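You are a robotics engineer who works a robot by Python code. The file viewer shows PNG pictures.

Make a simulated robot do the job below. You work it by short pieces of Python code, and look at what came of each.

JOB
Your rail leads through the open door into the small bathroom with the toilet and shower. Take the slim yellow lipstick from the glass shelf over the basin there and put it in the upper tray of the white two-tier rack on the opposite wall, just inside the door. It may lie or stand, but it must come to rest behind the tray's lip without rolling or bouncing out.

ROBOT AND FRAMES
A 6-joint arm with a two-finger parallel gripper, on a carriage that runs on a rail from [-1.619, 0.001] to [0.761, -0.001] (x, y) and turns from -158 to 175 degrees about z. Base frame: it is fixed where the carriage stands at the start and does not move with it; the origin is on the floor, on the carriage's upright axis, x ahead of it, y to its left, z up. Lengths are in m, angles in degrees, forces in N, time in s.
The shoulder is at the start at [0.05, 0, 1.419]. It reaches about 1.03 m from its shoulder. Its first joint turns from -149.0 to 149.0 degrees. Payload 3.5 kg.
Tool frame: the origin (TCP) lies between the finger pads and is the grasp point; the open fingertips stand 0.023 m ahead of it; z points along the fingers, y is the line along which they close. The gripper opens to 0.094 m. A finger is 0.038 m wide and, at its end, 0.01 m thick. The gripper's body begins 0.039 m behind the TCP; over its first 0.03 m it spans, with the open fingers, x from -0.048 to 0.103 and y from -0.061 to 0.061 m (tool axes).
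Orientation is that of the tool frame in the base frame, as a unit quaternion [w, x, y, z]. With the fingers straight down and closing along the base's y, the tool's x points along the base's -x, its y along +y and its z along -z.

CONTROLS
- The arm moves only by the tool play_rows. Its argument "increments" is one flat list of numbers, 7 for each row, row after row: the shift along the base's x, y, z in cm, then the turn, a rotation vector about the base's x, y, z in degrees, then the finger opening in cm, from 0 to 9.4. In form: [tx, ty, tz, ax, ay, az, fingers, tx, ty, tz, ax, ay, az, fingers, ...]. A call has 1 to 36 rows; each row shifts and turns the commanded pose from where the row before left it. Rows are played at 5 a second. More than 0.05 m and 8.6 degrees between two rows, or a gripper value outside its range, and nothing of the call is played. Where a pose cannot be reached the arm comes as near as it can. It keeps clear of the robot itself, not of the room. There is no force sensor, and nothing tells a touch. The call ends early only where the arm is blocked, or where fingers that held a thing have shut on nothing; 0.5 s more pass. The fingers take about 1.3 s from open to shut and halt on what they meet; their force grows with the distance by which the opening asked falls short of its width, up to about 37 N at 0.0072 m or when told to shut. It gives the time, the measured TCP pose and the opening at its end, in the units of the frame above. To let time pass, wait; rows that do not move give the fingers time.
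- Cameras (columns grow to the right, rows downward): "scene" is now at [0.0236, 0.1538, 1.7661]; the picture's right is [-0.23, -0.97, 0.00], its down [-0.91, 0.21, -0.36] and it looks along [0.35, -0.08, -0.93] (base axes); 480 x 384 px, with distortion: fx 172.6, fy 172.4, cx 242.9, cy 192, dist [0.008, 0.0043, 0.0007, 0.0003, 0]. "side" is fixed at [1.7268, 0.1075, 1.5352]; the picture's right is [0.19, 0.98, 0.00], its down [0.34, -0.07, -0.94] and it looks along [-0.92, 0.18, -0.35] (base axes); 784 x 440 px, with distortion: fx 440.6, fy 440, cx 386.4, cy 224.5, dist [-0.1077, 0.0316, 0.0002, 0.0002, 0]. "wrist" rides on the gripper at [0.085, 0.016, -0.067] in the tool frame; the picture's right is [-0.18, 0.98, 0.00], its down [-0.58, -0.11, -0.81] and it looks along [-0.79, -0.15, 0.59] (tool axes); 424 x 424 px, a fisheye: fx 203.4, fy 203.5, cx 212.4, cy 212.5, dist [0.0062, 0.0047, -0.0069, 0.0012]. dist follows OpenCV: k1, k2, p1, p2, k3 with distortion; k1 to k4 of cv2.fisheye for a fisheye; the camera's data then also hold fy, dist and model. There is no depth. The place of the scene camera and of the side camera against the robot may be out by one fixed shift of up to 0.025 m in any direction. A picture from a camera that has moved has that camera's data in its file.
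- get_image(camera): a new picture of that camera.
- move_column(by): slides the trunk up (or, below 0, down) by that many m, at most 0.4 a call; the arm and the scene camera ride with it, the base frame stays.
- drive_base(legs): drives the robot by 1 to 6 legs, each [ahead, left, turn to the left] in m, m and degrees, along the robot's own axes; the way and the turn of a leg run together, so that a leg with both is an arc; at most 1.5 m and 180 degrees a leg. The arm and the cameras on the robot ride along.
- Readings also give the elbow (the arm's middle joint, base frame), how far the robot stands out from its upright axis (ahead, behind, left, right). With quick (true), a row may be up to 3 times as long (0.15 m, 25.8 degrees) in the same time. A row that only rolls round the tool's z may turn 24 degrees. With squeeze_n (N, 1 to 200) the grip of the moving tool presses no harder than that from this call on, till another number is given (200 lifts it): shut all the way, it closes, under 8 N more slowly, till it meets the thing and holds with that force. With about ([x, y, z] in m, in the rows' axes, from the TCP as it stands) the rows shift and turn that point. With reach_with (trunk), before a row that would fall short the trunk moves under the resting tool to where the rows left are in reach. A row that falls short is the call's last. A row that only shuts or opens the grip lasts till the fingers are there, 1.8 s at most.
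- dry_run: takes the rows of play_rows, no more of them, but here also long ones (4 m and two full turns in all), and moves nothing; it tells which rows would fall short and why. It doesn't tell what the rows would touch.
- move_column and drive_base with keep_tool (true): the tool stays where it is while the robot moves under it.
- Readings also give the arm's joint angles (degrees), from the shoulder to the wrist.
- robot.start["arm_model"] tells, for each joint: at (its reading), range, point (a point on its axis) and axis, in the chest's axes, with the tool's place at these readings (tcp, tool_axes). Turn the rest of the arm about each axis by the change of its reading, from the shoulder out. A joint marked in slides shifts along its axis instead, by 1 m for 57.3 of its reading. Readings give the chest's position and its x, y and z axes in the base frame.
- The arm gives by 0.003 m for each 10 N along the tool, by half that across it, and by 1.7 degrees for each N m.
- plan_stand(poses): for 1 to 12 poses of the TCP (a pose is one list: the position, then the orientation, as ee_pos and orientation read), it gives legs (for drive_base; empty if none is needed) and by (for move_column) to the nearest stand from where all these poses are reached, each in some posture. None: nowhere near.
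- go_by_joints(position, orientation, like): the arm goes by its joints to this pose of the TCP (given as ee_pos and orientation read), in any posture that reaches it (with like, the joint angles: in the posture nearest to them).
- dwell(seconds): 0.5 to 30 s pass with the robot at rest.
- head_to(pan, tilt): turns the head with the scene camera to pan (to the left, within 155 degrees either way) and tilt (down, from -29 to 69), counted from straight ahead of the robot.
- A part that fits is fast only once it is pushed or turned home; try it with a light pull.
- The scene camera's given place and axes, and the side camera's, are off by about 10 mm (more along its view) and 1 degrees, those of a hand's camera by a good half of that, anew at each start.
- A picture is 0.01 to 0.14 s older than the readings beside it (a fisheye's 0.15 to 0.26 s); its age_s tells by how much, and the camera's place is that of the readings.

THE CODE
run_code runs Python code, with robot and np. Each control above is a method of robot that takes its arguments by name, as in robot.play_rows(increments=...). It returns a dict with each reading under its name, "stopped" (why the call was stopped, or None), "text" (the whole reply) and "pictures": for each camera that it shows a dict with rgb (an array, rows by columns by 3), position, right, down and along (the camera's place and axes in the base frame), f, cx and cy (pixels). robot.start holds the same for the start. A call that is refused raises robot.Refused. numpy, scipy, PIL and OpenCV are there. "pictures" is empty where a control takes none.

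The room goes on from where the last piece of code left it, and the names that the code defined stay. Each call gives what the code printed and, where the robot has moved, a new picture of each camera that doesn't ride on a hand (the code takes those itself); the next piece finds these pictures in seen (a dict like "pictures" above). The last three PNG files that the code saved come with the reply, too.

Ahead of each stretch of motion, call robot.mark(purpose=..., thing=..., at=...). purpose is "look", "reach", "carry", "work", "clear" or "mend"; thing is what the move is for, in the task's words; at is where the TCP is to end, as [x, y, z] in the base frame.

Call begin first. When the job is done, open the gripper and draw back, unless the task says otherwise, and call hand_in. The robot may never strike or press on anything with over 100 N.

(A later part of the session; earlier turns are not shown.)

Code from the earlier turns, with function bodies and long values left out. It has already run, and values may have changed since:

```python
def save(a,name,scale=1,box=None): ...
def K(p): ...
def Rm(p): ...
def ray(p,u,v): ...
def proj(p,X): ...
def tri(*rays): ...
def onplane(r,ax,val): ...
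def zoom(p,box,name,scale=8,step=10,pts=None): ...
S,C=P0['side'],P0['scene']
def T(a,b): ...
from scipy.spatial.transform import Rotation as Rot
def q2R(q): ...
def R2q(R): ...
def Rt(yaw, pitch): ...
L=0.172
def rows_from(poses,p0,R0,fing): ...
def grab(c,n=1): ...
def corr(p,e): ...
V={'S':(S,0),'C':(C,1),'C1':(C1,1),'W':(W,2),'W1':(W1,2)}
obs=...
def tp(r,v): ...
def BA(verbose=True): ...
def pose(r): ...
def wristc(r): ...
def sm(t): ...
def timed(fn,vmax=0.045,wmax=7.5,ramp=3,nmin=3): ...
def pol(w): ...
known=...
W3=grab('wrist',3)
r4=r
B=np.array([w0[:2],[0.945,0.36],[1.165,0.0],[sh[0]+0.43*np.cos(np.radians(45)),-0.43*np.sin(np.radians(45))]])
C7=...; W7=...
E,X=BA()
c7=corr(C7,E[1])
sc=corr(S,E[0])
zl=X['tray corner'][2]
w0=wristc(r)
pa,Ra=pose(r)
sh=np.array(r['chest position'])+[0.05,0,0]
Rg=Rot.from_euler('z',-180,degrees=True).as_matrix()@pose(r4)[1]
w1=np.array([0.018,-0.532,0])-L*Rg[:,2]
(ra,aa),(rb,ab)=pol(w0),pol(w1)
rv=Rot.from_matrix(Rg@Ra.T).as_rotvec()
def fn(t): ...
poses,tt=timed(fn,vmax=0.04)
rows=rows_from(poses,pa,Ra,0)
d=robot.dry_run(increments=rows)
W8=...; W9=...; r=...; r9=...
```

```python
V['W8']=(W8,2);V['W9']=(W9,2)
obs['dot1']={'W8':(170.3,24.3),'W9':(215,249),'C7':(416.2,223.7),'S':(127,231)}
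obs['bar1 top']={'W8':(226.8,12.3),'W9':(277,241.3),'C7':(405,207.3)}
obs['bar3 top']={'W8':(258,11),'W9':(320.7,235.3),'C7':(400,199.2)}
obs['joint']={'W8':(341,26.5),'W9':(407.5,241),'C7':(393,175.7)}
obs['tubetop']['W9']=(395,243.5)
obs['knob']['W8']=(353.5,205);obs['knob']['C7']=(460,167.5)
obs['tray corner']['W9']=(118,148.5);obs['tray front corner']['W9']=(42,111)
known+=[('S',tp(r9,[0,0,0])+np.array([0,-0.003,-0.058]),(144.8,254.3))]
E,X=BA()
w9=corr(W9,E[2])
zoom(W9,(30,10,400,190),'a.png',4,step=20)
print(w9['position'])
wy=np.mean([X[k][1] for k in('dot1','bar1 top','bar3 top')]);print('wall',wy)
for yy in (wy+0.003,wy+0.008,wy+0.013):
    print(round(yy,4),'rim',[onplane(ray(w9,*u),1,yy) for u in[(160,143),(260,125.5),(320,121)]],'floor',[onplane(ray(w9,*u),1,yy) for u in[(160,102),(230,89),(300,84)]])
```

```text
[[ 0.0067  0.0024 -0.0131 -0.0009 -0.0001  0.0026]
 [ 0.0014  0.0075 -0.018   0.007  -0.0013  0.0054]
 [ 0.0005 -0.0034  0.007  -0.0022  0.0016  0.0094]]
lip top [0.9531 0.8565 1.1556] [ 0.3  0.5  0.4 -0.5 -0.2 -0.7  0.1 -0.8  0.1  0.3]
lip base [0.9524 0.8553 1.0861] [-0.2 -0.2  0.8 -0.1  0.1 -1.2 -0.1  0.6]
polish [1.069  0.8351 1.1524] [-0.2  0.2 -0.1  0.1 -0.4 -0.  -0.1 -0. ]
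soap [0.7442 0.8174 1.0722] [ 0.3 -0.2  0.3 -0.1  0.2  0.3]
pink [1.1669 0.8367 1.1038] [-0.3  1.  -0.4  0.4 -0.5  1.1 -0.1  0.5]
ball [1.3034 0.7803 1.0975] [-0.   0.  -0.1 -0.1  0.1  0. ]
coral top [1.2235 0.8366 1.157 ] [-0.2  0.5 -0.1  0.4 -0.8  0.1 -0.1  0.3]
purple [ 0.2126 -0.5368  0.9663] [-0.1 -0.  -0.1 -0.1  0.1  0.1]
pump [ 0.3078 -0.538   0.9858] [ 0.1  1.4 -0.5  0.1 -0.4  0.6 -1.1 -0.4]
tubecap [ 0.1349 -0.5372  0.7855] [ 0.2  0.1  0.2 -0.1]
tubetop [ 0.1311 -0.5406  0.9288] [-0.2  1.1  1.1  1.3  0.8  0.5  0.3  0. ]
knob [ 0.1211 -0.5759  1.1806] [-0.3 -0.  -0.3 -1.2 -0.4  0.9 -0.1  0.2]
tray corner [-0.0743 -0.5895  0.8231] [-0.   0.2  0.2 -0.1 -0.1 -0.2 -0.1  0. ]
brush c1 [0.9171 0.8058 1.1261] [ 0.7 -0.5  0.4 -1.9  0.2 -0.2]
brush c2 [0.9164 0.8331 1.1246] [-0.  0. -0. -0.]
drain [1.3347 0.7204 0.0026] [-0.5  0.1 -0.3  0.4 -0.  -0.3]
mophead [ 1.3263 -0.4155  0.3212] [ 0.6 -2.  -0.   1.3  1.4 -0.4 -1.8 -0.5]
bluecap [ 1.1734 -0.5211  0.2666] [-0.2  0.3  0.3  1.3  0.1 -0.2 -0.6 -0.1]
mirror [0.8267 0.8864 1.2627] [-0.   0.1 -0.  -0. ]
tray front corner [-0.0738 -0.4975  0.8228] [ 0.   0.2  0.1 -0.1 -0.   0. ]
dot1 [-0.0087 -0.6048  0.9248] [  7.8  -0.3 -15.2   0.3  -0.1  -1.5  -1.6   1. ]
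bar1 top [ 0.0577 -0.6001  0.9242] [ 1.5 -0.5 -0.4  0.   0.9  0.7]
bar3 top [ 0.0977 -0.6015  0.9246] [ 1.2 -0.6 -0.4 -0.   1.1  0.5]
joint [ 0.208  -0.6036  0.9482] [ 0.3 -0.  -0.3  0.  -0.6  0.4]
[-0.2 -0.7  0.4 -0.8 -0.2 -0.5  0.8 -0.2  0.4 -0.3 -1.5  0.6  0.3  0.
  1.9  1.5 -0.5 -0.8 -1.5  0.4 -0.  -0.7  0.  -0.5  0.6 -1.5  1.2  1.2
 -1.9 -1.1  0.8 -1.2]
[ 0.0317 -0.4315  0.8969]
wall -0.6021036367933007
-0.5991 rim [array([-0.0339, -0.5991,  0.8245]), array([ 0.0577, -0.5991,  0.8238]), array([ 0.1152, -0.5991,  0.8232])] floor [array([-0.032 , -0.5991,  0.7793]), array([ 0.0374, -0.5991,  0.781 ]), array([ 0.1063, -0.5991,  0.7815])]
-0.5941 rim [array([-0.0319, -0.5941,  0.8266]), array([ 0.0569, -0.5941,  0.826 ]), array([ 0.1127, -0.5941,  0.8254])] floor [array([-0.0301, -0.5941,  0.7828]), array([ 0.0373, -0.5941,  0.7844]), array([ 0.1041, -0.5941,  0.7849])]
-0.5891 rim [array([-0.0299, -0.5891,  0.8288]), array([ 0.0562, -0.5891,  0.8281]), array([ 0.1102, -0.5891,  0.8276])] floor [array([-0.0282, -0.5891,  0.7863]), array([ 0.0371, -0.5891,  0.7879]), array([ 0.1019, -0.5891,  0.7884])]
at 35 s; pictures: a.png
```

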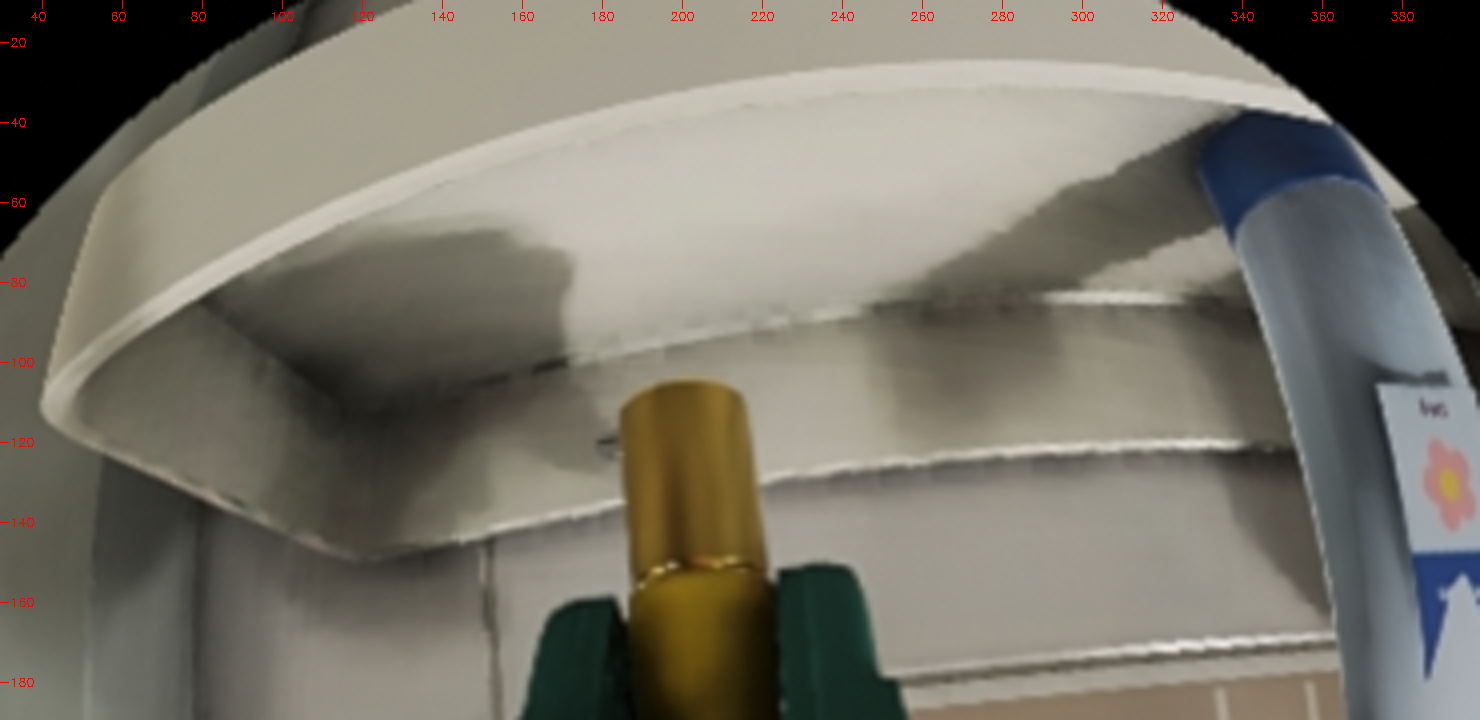

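```python
obs['dot1']={'W8':(188,21),'W9':(215,249),'C7':(412.8,218.6),'S':(124.7,232.3)}
E,X=BA(False);w9=corr(W9,E[2])
print({k:X[k] for k in('dot1','bar1 top','joint','tray corner','tray front corner','lip base')},proj(w9,X['dot1']))
zl=X['tray front corner'][2]
yb=np.mean([onplane(ray(w9,*u),2,zl)[1] for u in[(160,141),(260,123.5),(320,120)]]);print('back rim',yb,'front rim',onplane(ray(w9,240,32.5),2,zl))
zf=np.mean([onplane(ray(w9,*u),1,yb+0.002)[2] for u in[(160,102),(230,89),(300,84)]]);off=r4['ee_pos'][2]-X['lip base'][2]
print('floor',zf,'off',off)
zt=float(np.clip(zf+off,0.840,0.845))
robot.mark(purpose="carry",thing="yellow lipstick",at=[0.016,-0.532,zt])
r=robot.move_column(by=round(zt-r['ee_pos'][2],4));print(r['text'])
r10=r;W10=grab('wrist',4);S10=grab('side',4)
save(np.hstack([W9['rgb'],W10['rgb']]),'a.png',2)
zoom(S10,(90,190,220,320),'b.png',8)
```

```text
{'dot1': array([ 0.0051, -0.6025,  0.9253]), 'bar1 top': array([ 0.0576, -0.5999,  0.9239]), 'joint': array([ 0.2077, -0.6036,  0.9476]), 'tray corner': array([-0.0747, -0.5897,  0.823 ]), 'tray front corner': array([-0.0746, -0.4979,  0.8224]), 'lip base': array([0.9524, 0.8555, 1.086 ])} [[214.8165 249.1293]]
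back rim -0.5981832420948044 front rim [ 0.043  -0.4942  0.8224]
floor 0.7824038370042725 off 0.0587193369248209
clock: 36.1
ee_pos: [0.0163, -0.5323, 0.8421]
orientation: [0.216, 0.673, 0.675, -0.213]
width: 0.0196
joint angles: [94.6, 0.0, 0.9, 0.9, 3.2, -54.7, -5.4]
elbow: [0.0227, -0.3323, 0.9797]
trunk travel left (down, up): [-0.506, 0.464]
robot x, y, heading: [-0.0002, 0.001, 0.5]
stands out: [0.974, 1.828, 0.237, 0.56]
chest position: [-0.0024, 0.0004, 0.9817]
chest axes: [[1.0, 0.0057, 0.0], [-0.0057, 1.0, 0.0], [0.0, 0.0, 1.0]]
head pan, tilt: [-13.3, 68.8]
at 36 s; pictures: scene, side, a.png, b.png
```

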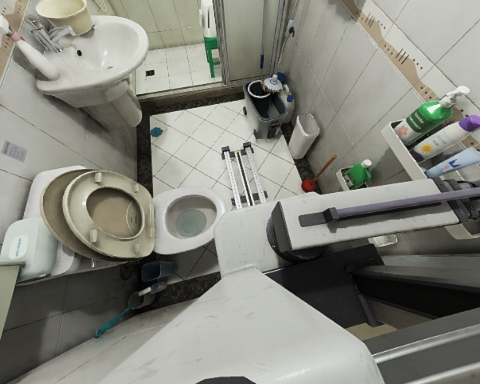

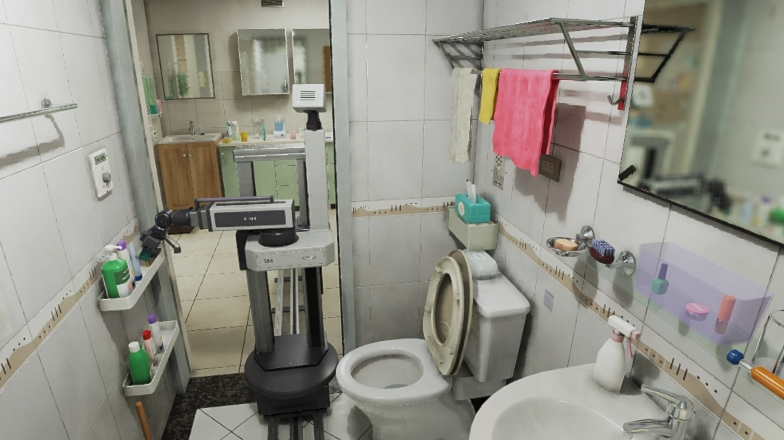

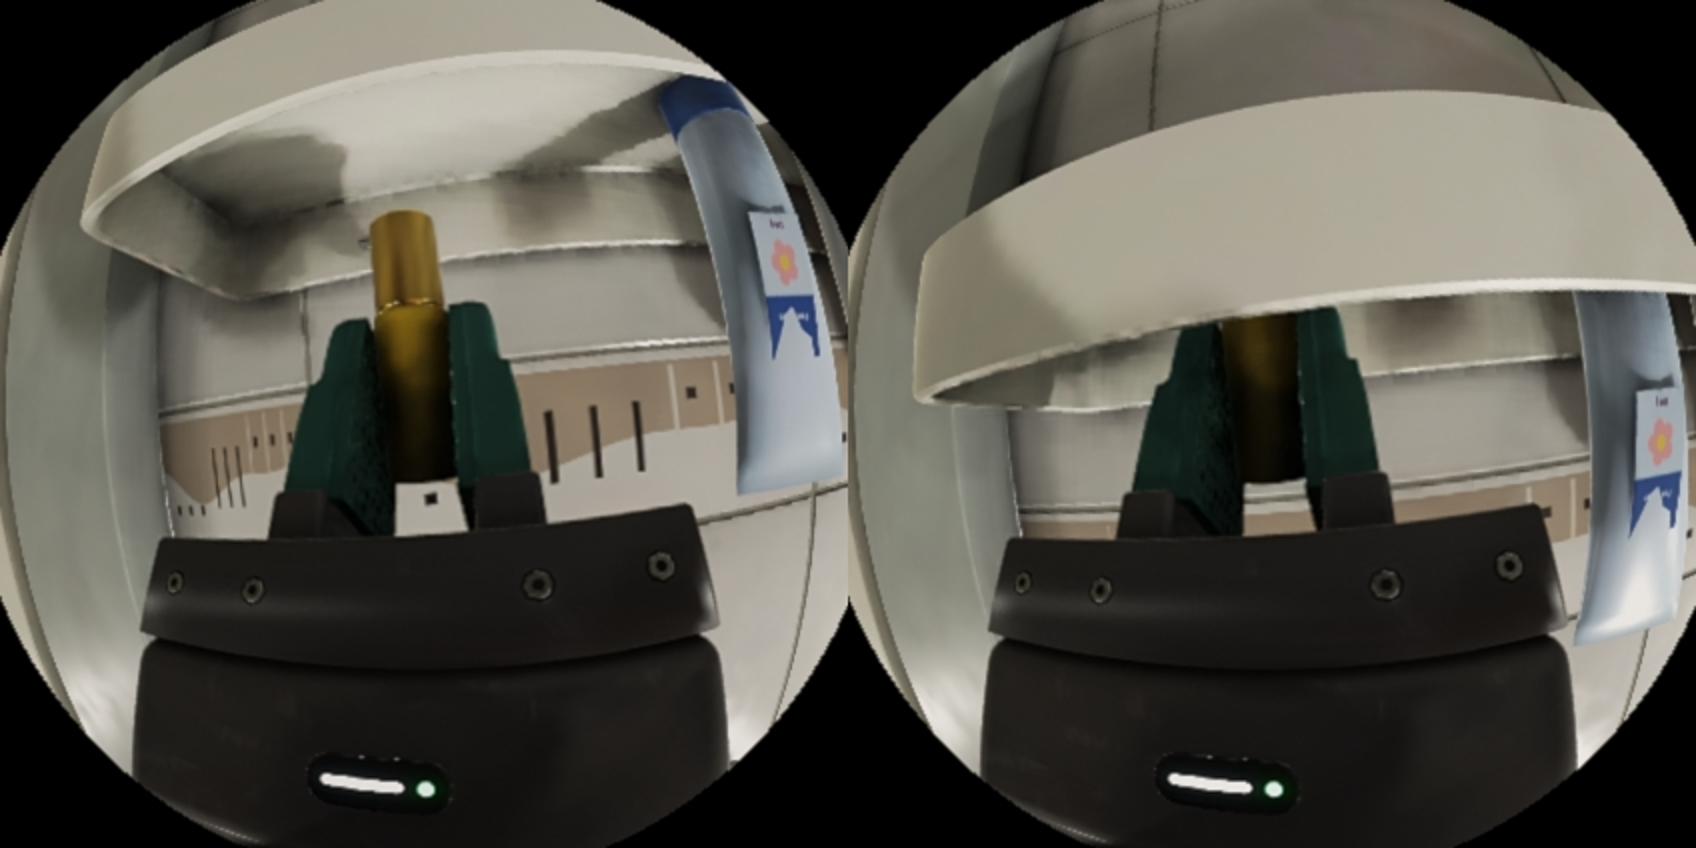

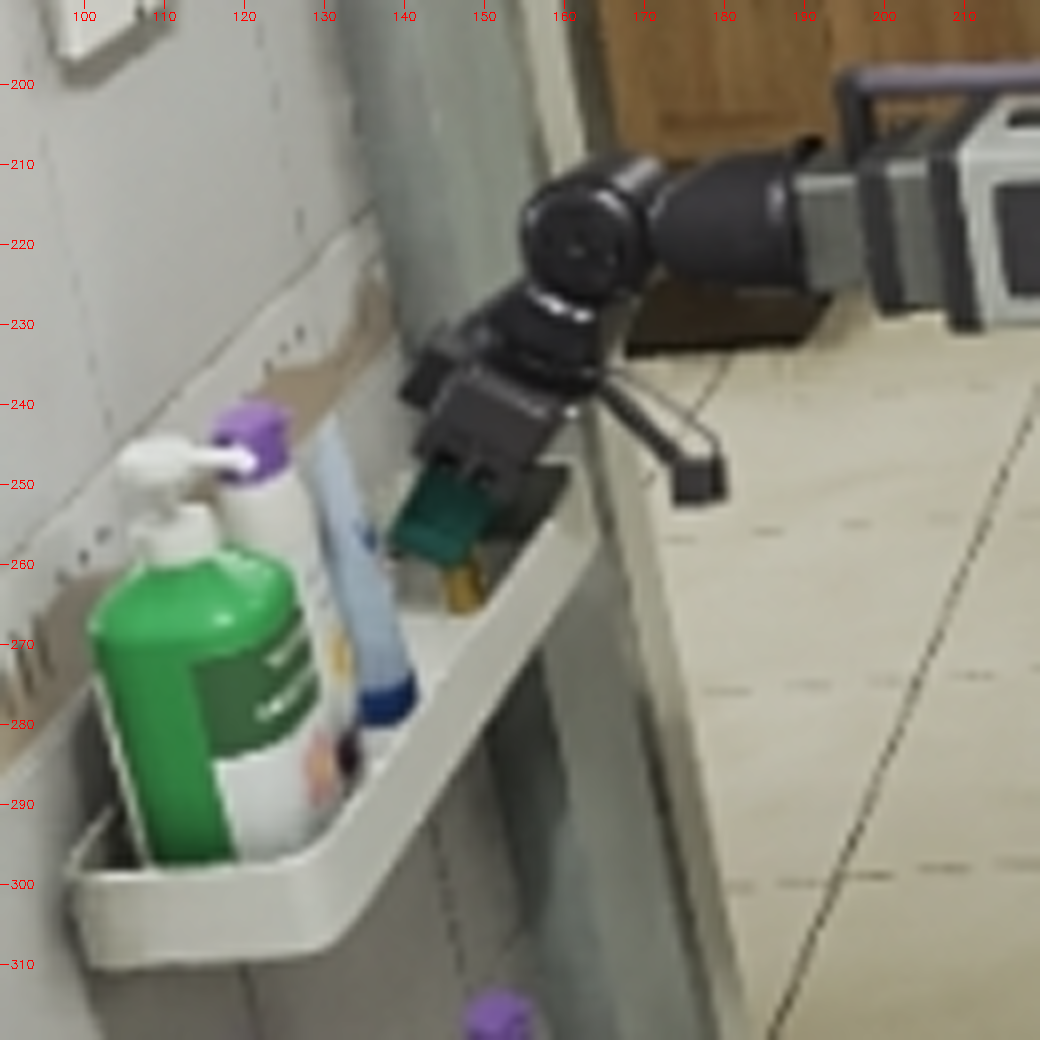

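```python
w10=corr(W10,E[2])
def line_yz(ra,rb):
    (o1,d1),(o2,d2)=ra,rb
    t=np.linalg.solve(np.array([d1[1:],-d2[1:]]).T,(o2-o1)[1:]);return o1[1:]+t[0]*d1[1:]
for W_,u,v0,v1 in[(W9,280,20,36),(W10,280,40,52),(W10,280,138,154),(W9,280,116,128),(W10,280,180,192)]:
    print(u,v0,W_['rgb'][v0:v1,u-1:u+2].mean((1,2)).round())
lip=line_yz(ray(w9,280,30.5),ray(w10,280,149.5));print('lip inner',lip)
lo=line_yz(ray(w9,280,24.3),ray(w10,280,145));print('lip outer',lo)
print('bottom',onplane(ray(w10,280,44.8),1,lo[0]))
bk=line_yz(ray(w9,280,122),ray(w10,280,184.5));print('back rim',bk)
print('floor',[onplane(ray(w9,*u),1,bk[0]+0.0015)[2] for u in[(160,102),(230,89),(300,84)]],'base',r['ee_pos'][2]-off)
zoom(np.hstack([W9['rgb'][150:270,160:270],W10['rgb'][150:270,160:270]]),(0,0,220,120),'a.png',6)
```

```text
280 20 [162. 163. 163. 163. 167. 194. 199. 198. 198. 198. 196. 185. 181. 183.
 184. 186.]
280 40 [ 99.  99.  99.  97. 103. 144. 166. 167. 166. 166. 166. 166.]
280 138 [169. 169. 169. 170. 183. 205. 208. 207. 210. 213. 185. 119.  68.  64.
  66.  67.]
280 116 [142. 145. 148. 148. 149. 167. 192. 171. 117.  96. 102. 109.]
280 180 [133. 134. 136. 156. 192. 184. 130. 100. 103. 111. 115. 119.]
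lip inner [-0.4914  0.8259]
lip outer [-0.488   0.8255]
bottom [ 0.0556 -0.488   0.7847]
back rim [-0.594   0.8242]
floor [np.float64(0.7837750066488473), np.float64(0.7853424661823356), np.float64(0.7857392003559402)] base 0.7833806630751791
at 36 s; pictures: a.png
```

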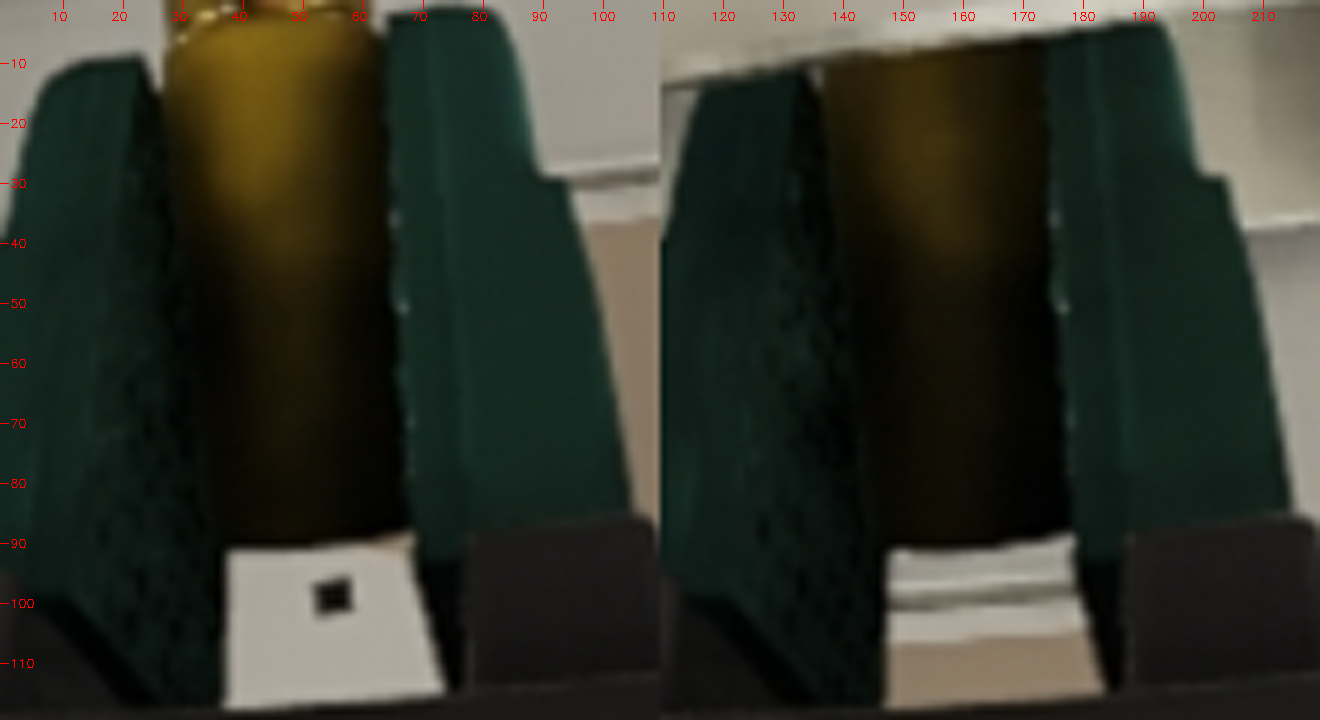

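```python
robot.mark(purpose="clear",thing="yellow lipstick",at=[0.02,-0.425,0.96])
r=robot.play_rows(increments=[0,0,0,0,0,0,5.0]);print(r['text'])
W11=grab('wrist',2)
assert r['width']>0.04
r=robot.move_column(by=0.15);print(r['text'])
W12=grab('wrist',3);S12=grab('side',3)
save(np.hstack([W11['rgb'],W12['rgb']]),'a.png',2)
zoom(S12,(90,190,220,320),'b.png',8)
```

```text
clock: 37.1
ee_pos: [0.0163, -0.5323, 0.8421]
orientation: [0.216, 0.673, 0.675, -0.213]
width: 0.0496
joint angles: [94.6, 0.0, 0.9, 0.9, 3.2, -54.7, -5.4]
elbow: [0.0227, -0.3323, 0.9797]
joints allow a turn about the tool's z of: [170.0, -160.0]
trunk travel left (down, up): [-0.506, 0.464]
robot x, y, heading: [-0.0002, 0.001, 0.5]
stands out: [0.974, 1.828, 0.237, 0.56]
chest position: [-0.0024, 0.0003, 0.9817]
chest axes: [[1.0, 0.0057, 0.0], [-0.0057, 1.0, 0.0], [0.0, 0.0, 1.0]]
head pan, tilt: [-13.3, 68.8]
clock: 39.4
ee_pos: [0.0166, -0.5303, 0.9917]
orientation: [0.216, 0.673, 0.675, -0.213]
width: 0.0496
joint angles: [94.6, 0.0, 0.9, 0.9, 3.2, -54.7, -5.4]
elbow: [0.0202, -0.3335, 1.13]
trunk travel left (down, up): [-0.656, 0.314]
robot x, y, heading: [-0.0002, 0.001, 0.5]
stands out: [0.974, 1.828, 0.237, 0.56]
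chest position: [-0.0013, -0.0007, 1.1315]
chest axes: [[1.0, 0.0057, 0.0], [-0.0057, 1.0, 0.0], [0.0, 0.0, 1.0]]
head pan, tilt: [-13.3, 68.8]
at 39 s; pictures: scene, side, a.png, b.png
```

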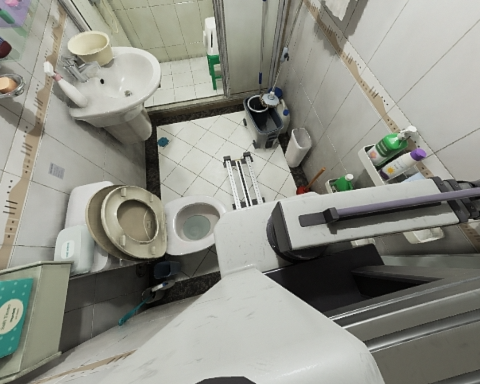

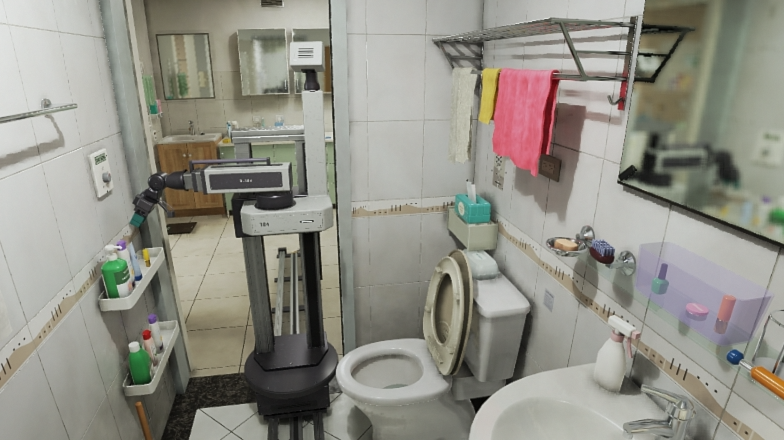

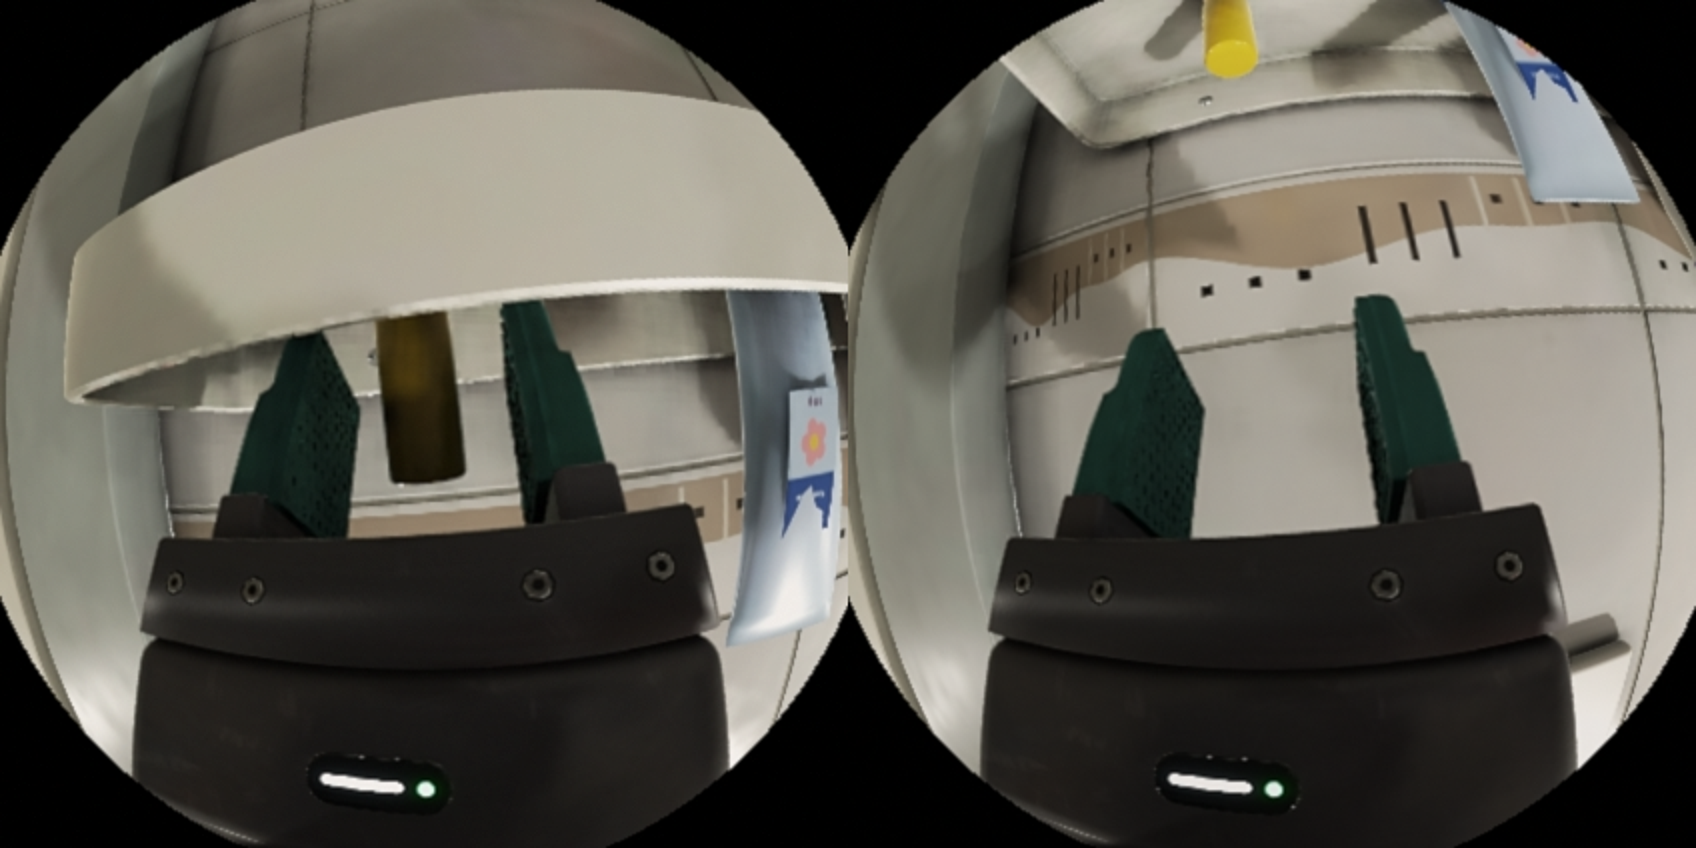

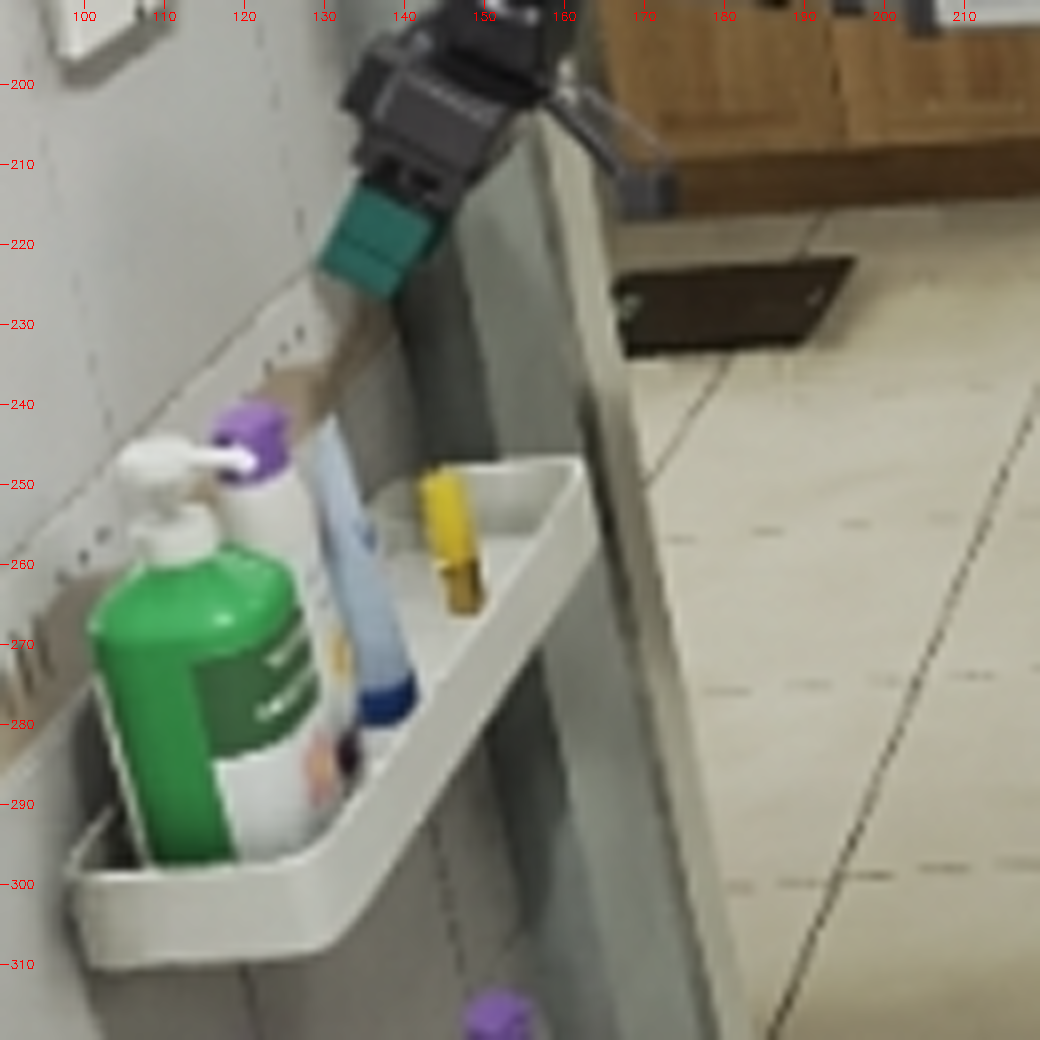

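```python
w0=wristc(r);pa,Ra=pose(r)
rv=Rot.from_matrix(Rt(-90,85)@Ra.T).as_rotvec()
def fn(t):
    R=Rot.from_rotvec(rv*t).as_matrix()@Ra
    return w0+np.array([0,0.02,0])*t+L*R[:,2],R
poses,tt=timed(fn,ramp=2)
rows=rows_from(poses,pa,Ra,np.clip(5+4.4*tt,0,9.4))
d=robot.dry_run(increments=rows);print(d['text'])
if 'every row' in d['text']:
    robot.mark(purpose="clear",thing="yellow lipstick",at=[float(x) for x in poses[-1][0]])
    r=robot.play_rows(increments=rows);print(r['text'])
W13=grab('wrist',2);S13=grab('side',3)
save(W13['rgb'],'a.png',2)
save(np.vstack([np.hstack([q['rgb'][140:410,80:210],q['rgb'][140:410,530:784]]) for q in (S,S13)]),'b.png',2.5)
```

```text
every row is in reach
clock: 41.3
ee_pos: [0.0164, -0.4266, 0.9592]
orientation: [0.03, 0.707, 0.706, -0.033]
width: 0.0939
joint angles: [94.8, 0.0, 0.4, 0.4, 0.2, -84.8, -4.5]
elbow: [0.0257, -0.3088, 1.1309]
joints allow a turn about the tool's z of: [170.0, -160.0]
trunk travel left (down, up): [-0.656, 0.314]
robot x, y, heading: [-0.0002, 0.0011, 0.5]
stands out: [0.974, 1.828, 0.237, 0.47]
chest position: [-0.0026, 0.0012, 1.1313]
chest axes: [[1.0, 0.0057, 0.0], [-0.0057, 1.0, -0.0001], [0.0, 0.0001, 1.0]]
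head pan, tilt: [-13.3, 68.8]
at 41 s; pictures: scene, side, a.png, b.png
```

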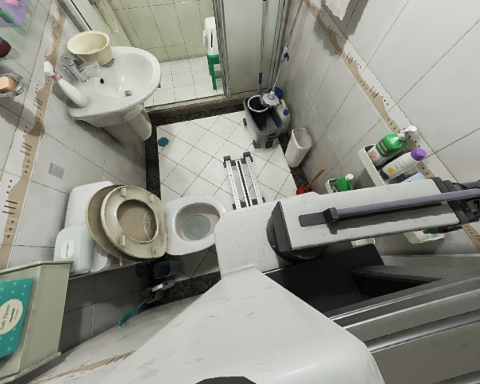

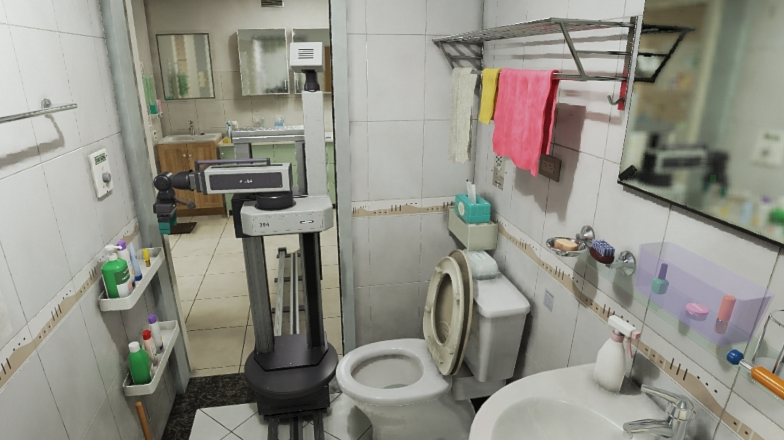

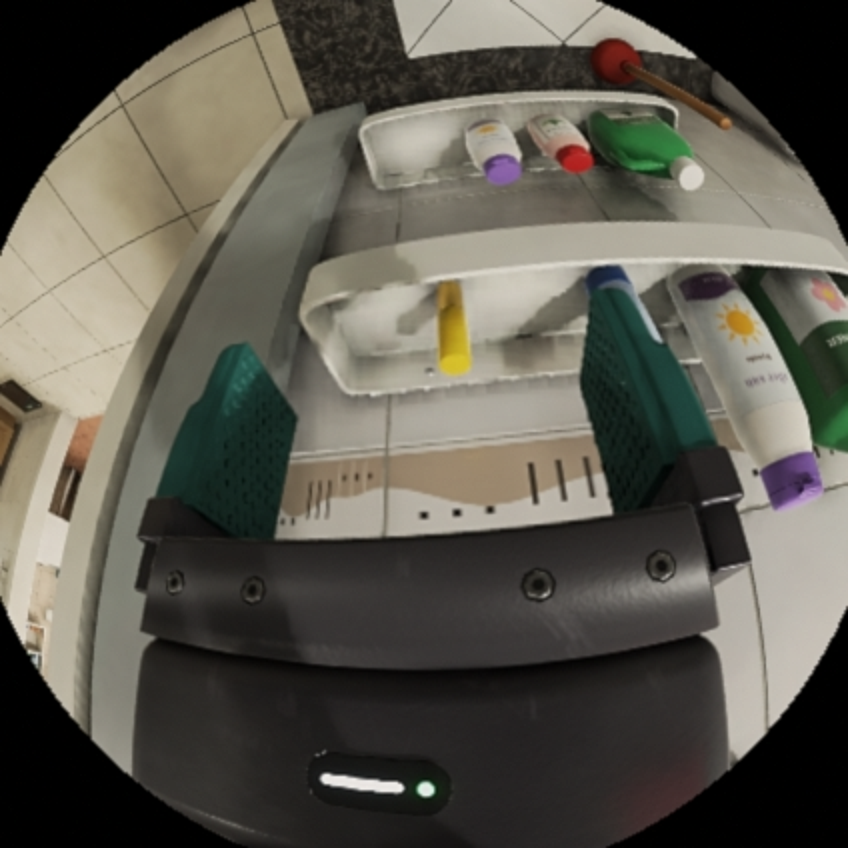

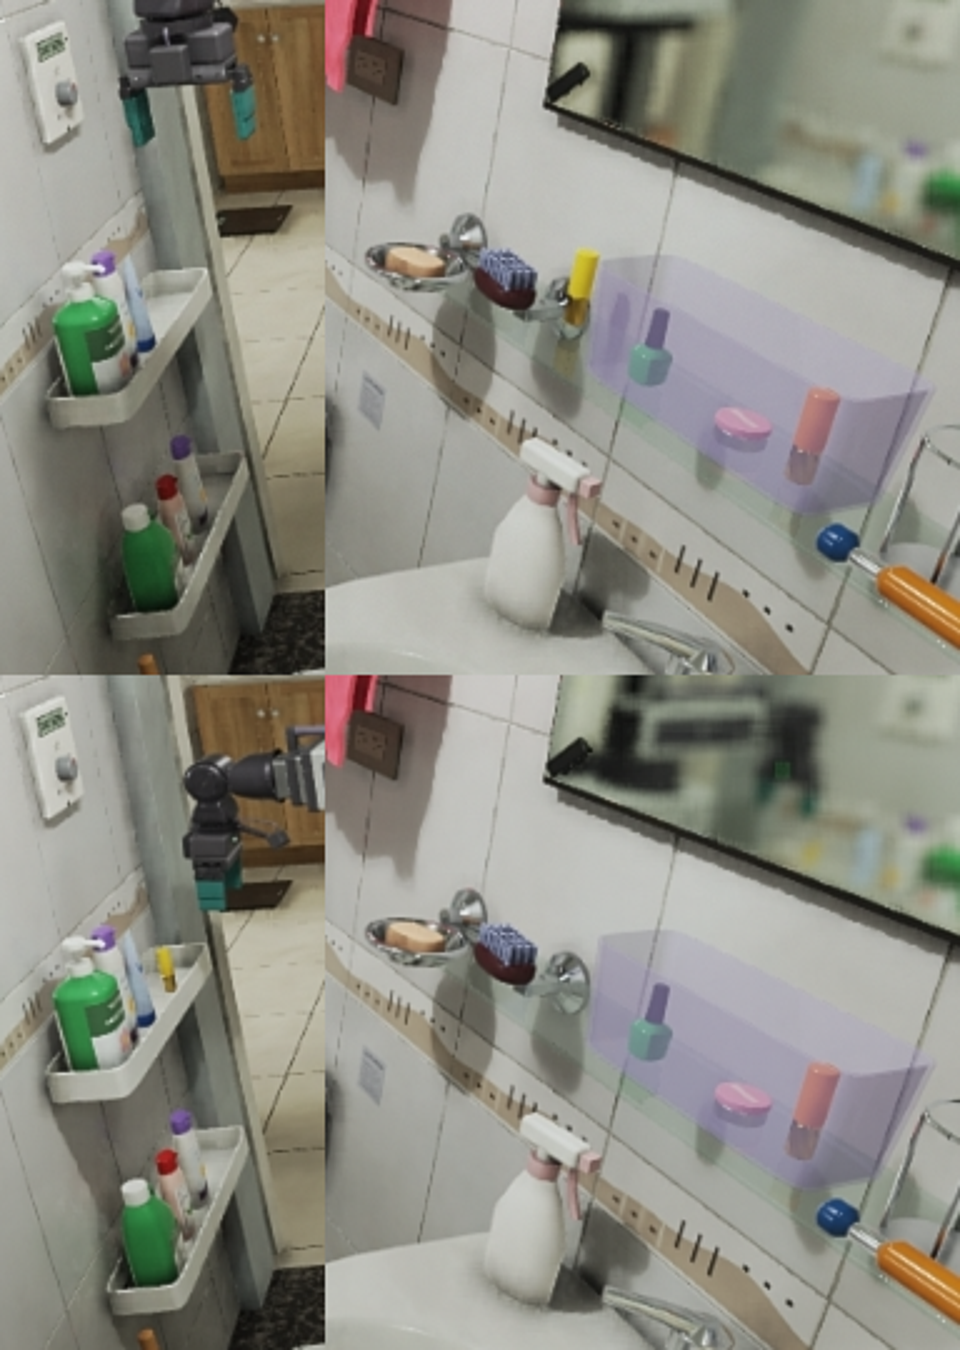

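Request:
hand_in()

```text
Handed in.
```

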